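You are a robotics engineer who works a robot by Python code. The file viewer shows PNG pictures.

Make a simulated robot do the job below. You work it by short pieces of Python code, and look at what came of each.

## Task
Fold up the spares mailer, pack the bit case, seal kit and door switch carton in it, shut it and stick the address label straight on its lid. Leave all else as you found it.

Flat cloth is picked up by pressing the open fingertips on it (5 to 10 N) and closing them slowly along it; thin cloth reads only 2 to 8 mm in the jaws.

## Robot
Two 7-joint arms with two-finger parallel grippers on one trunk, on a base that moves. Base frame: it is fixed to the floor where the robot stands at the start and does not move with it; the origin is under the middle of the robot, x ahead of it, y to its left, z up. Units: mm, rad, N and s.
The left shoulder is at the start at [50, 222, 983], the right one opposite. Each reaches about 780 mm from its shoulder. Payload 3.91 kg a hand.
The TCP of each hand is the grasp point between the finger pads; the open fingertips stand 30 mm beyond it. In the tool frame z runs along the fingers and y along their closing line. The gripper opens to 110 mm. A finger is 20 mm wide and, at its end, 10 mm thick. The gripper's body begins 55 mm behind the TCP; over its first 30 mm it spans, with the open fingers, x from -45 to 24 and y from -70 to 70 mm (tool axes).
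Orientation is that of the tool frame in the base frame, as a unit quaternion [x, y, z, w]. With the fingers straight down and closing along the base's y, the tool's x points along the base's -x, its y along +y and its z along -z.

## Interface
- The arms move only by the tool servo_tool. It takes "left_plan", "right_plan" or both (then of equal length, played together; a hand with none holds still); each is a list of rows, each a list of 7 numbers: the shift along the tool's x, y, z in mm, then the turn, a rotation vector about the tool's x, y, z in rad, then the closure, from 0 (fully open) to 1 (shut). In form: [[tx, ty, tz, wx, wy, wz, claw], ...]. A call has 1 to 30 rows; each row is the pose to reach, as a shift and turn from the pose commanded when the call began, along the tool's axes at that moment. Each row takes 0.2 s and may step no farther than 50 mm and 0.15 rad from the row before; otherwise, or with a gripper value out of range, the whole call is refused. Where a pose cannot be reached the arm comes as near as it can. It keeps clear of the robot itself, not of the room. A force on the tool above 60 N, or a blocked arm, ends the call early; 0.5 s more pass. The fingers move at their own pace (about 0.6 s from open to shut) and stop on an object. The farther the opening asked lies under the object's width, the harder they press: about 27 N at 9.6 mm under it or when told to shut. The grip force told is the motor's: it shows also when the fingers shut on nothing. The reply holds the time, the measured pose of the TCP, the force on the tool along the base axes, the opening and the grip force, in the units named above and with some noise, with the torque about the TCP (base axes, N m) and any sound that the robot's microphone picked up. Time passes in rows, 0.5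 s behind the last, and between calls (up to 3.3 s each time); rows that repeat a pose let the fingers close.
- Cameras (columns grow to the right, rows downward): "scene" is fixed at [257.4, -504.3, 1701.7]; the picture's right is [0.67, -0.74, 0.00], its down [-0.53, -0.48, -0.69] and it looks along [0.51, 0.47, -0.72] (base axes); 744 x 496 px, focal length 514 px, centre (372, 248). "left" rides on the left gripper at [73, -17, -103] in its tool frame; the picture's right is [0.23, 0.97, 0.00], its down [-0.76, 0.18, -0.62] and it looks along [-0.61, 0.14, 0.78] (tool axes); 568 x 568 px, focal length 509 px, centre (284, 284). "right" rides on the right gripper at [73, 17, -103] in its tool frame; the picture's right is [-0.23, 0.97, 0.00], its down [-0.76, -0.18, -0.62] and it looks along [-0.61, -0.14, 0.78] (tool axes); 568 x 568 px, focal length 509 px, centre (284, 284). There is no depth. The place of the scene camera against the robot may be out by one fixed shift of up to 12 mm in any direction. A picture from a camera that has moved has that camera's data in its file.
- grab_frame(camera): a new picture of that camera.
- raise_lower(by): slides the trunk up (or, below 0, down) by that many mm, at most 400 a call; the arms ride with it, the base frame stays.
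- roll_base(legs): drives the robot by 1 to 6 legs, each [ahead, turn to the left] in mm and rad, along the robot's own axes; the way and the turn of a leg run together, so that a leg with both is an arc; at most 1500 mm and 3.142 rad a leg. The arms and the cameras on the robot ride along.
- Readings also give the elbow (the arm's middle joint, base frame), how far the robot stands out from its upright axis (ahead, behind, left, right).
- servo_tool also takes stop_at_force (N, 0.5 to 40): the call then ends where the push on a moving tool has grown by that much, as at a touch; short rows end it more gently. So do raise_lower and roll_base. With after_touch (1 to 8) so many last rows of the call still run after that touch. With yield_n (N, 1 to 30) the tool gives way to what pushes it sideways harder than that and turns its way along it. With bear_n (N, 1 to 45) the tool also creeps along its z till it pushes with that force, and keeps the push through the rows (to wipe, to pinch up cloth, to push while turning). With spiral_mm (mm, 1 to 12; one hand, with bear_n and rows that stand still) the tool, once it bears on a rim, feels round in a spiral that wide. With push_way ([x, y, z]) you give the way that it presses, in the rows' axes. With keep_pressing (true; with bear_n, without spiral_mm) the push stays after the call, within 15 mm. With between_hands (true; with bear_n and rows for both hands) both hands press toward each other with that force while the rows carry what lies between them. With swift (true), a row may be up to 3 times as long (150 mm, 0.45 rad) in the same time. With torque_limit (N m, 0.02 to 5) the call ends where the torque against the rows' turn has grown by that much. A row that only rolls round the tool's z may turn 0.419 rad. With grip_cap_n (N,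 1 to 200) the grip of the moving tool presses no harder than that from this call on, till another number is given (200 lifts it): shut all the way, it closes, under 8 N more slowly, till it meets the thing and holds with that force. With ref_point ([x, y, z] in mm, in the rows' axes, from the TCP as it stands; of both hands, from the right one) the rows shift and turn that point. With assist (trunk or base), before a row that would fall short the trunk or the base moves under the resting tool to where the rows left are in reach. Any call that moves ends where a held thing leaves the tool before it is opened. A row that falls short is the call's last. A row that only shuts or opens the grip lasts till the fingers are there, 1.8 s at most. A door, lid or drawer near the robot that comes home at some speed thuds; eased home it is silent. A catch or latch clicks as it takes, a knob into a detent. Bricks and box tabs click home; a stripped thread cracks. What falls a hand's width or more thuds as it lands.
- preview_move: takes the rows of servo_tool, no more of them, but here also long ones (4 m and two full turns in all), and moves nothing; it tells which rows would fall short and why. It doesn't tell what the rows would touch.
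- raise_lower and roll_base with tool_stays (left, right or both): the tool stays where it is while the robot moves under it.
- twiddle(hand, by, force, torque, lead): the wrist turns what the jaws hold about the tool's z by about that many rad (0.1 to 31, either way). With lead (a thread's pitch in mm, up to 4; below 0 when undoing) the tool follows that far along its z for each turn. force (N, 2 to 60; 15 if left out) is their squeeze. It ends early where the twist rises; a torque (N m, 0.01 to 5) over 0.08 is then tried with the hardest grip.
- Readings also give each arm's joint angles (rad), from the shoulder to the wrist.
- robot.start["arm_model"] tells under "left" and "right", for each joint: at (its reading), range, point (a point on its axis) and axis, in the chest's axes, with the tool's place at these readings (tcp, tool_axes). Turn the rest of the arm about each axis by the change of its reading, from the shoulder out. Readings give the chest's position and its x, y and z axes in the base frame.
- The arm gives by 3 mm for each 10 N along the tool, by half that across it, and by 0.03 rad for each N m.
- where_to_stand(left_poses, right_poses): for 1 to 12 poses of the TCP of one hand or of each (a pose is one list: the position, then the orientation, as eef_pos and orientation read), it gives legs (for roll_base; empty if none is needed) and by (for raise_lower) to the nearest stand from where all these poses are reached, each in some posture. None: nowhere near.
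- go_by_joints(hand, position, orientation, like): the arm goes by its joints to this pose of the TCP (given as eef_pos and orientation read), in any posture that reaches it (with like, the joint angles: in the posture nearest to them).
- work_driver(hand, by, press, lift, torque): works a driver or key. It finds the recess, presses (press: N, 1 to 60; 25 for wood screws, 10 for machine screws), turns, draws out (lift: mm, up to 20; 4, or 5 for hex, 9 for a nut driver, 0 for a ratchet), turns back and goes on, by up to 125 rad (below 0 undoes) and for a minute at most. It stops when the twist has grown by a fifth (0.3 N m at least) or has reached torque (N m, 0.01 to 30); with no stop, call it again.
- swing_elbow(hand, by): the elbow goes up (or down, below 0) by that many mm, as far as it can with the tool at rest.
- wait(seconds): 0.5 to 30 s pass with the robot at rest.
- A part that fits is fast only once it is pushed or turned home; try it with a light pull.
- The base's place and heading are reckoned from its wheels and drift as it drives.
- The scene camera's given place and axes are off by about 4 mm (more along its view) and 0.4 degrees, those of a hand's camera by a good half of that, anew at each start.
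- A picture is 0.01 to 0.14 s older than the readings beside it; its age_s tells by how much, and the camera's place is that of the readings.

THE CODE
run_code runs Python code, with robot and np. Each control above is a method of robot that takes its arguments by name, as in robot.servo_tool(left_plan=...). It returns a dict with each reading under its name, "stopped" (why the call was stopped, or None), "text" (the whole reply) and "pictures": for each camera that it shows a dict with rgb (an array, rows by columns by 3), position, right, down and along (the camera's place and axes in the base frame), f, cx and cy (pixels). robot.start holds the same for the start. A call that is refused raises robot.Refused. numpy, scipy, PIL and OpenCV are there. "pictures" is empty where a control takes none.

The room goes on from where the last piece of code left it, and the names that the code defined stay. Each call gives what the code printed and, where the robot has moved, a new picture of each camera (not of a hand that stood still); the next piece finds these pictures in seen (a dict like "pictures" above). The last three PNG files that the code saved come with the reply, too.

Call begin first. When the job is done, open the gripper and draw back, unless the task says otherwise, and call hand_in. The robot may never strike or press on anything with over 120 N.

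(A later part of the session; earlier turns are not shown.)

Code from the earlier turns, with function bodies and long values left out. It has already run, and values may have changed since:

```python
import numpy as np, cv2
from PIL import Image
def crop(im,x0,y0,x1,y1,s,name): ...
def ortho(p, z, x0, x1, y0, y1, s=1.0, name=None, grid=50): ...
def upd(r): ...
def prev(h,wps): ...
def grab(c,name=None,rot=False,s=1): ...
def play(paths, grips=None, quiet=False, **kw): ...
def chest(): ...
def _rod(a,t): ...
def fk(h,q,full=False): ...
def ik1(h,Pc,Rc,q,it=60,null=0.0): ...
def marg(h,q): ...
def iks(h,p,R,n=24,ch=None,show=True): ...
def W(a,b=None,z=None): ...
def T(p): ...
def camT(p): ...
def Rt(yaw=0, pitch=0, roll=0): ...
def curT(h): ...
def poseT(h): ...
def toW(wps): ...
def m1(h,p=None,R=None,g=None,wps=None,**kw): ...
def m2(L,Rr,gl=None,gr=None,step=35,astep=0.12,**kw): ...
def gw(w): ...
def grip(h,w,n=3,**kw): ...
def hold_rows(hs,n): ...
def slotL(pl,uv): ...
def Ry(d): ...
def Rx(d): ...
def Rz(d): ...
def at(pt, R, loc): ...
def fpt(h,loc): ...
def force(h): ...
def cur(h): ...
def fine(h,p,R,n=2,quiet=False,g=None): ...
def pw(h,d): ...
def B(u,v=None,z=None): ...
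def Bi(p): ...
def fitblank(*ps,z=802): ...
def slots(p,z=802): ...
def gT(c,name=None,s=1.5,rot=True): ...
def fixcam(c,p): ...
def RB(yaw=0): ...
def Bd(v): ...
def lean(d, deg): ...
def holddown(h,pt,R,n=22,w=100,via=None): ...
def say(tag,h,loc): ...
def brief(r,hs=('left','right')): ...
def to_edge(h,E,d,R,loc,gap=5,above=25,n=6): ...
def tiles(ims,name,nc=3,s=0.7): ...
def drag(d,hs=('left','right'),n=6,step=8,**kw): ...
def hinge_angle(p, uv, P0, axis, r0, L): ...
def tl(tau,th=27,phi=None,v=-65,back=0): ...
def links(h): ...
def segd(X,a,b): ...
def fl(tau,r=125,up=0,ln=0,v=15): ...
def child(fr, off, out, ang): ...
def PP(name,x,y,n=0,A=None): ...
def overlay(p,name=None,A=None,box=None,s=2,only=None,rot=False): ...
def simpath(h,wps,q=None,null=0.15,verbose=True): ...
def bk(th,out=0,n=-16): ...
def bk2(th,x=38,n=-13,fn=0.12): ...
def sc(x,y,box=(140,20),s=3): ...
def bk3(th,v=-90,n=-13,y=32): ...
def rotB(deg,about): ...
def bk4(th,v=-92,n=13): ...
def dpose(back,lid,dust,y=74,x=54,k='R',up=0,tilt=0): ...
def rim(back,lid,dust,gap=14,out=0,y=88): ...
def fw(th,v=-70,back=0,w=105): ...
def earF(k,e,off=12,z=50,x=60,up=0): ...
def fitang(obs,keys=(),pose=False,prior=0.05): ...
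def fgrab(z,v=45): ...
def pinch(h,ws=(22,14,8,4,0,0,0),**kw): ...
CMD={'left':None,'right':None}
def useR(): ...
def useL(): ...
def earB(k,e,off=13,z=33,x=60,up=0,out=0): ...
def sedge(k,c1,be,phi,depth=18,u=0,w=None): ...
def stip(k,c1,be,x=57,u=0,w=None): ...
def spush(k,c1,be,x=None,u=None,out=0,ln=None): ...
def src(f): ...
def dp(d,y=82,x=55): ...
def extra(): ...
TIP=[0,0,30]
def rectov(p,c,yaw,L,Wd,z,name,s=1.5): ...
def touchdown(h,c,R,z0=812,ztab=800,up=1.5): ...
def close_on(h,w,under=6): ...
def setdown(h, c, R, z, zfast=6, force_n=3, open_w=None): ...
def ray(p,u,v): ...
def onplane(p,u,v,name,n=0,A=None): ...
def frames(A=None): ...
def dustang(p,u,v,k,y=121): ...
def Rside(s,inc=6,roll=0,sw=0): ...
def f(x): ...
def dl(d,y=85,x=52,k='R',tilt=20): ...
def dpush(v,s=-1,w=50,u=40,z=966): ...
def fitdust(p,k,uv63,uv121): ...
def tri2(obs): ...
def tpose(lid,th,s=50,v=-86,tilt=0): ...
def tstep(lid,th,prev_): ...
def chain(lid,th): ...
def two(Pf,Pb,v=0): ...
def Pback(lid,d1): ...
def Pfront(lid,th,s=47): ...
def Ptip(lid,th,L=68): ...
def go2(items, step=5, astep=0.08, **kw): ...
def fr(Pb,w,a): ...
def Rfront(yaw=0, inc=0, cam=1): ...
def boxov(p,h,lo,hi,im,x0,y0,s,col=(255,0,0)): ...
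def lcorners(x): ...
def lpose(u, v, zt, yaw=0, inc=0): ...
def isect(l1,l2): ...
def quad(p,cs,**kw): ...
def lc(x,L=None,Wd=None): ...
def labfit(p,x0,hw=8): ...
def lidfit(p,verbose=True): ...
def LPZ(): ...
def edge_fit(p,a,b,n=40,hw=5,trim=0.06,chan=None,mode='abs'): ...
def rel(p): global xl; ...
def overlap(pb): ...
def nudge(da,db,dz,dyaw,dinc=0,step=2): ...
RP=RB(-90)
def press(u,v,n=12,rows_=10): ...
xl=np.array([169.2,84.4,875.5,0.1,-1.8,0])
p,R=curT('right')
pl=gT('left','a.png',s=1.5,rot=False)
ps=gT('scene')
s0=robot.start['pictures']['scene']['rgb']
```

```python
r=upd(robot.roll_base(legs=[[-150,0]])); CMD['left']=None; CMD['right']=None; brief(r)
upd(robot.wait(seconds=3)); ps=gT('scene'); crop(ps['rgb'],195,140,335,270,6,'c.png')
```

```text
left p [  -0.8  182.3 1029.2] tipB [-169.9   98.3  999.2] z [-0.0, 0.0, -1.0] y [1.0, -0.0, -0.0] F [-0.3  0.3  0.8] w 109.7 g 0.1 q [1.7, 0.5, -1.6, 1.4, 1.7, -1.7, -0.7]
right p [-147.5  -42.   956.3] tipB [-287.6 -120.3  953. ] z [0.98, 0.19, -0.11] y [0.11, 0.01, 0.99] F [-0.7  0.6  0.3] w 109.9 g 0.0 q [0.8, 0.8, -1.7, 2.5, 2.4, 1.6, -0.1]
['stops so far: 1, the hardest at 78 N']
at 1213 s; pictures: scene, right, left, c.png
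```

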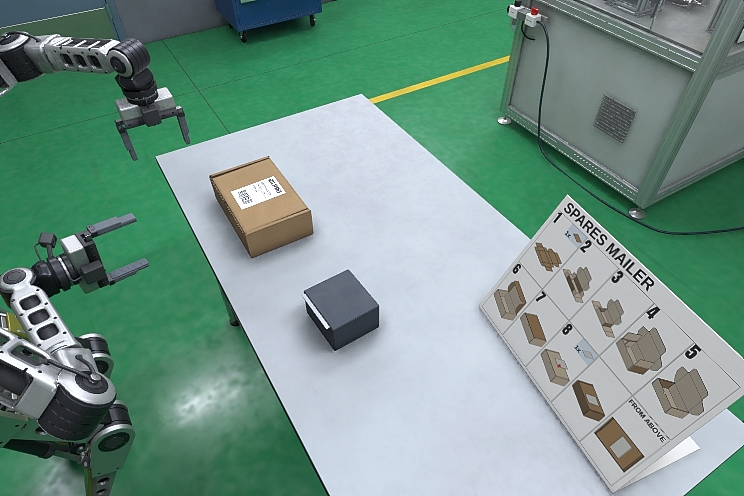

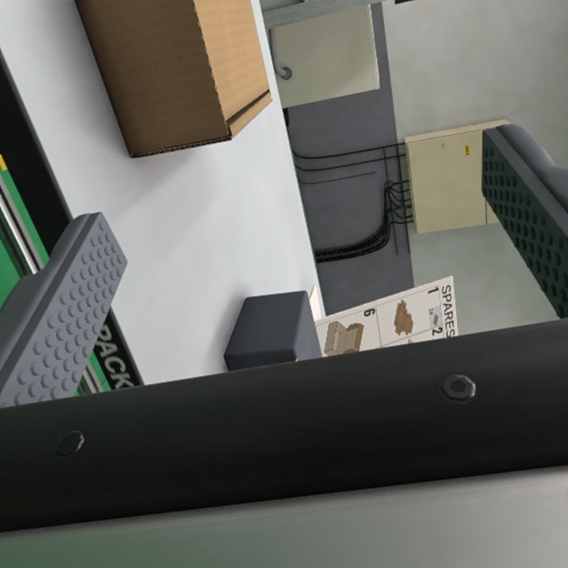

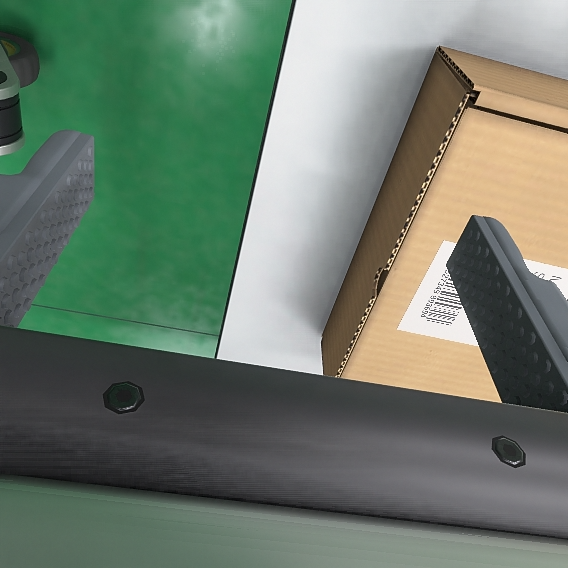

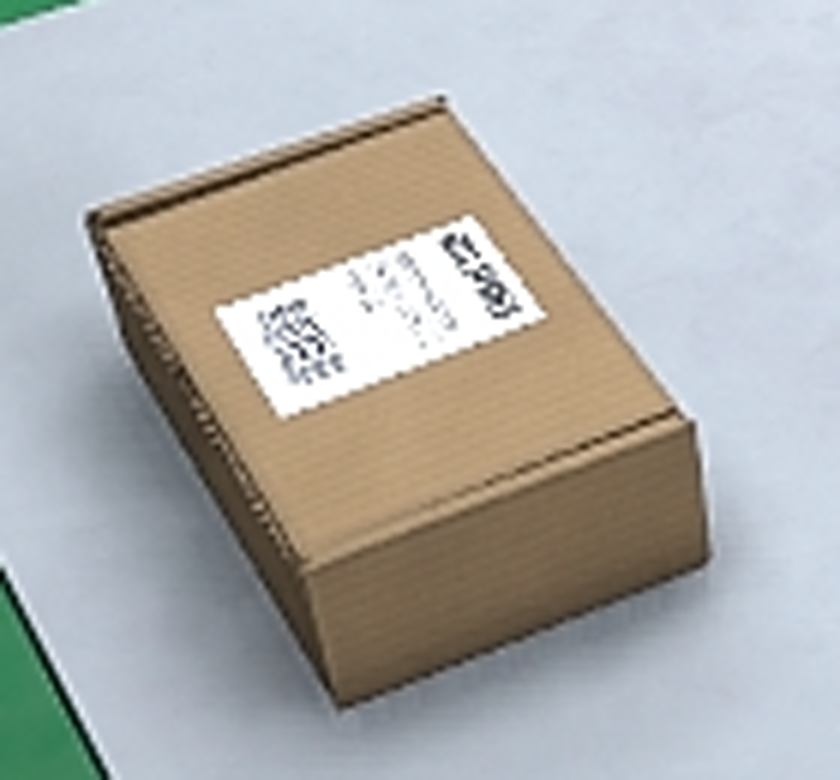

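```python
from PIL import Image
for c in ["scene","left","right"]:
    r = robot.grab_frame(camera=c)
    p = r["pictures"][c]
    im = Image.fromarray(np.asarray(p["rgb"]).astype(np.uint8))
    if c=="scene":
        im = im.resize((im.width*2, im.height*2), Image.LANCZOS)
    im.save(f"final_{c}.png")
print(r["text"])
```

```text
taken
at 1213 s; pictures: final_scene.png, final_left.png, final_right.png
```

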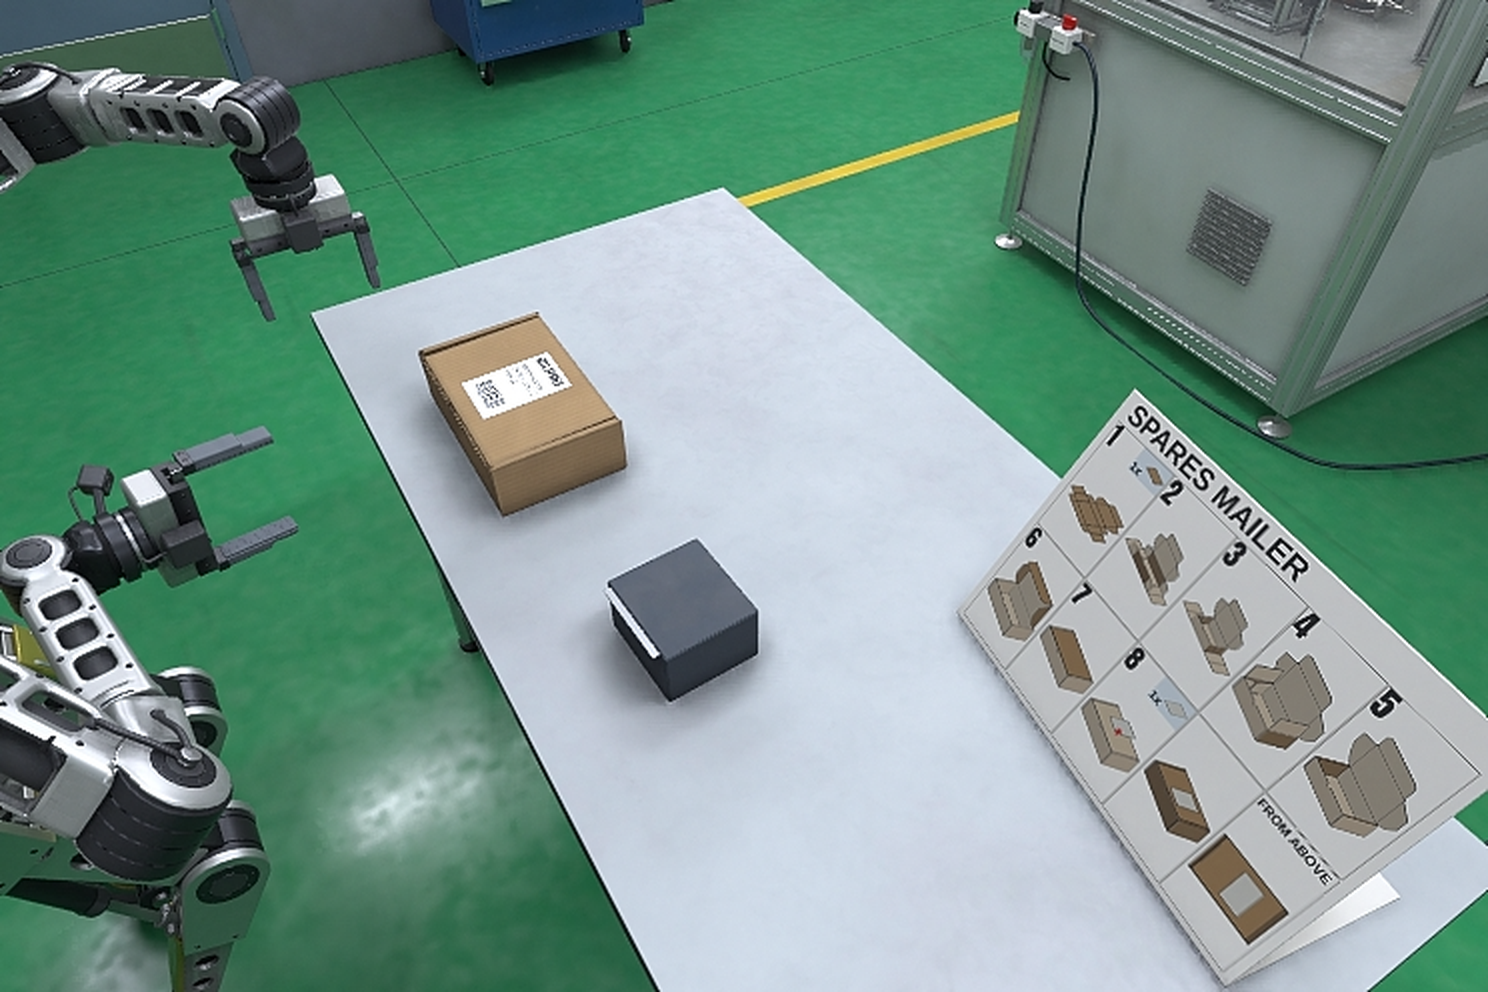

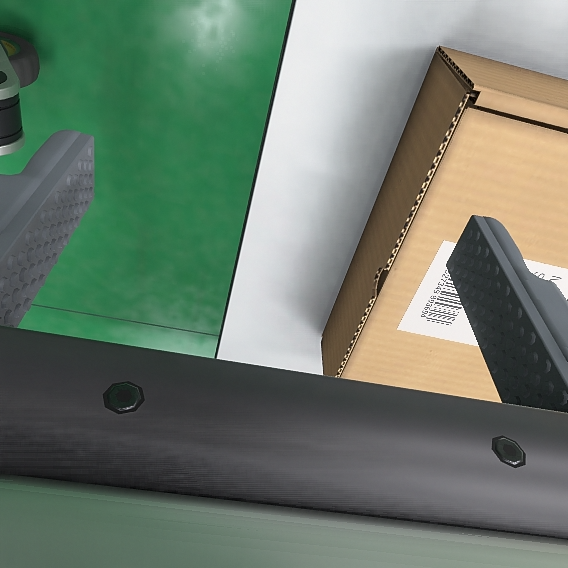

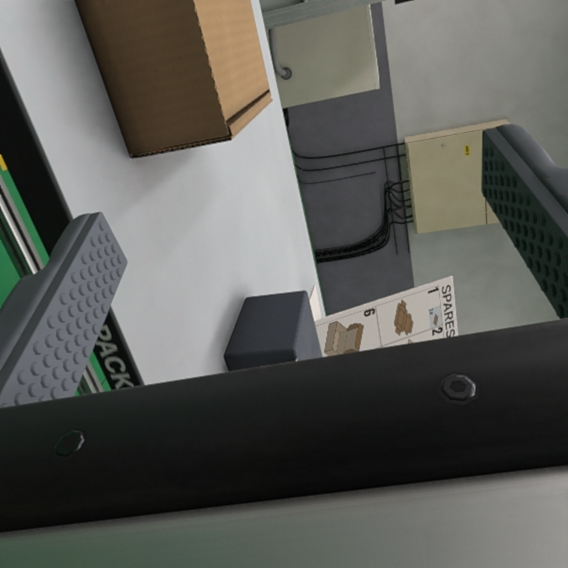

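Request:
hand_in()

```text
Handed in.
```

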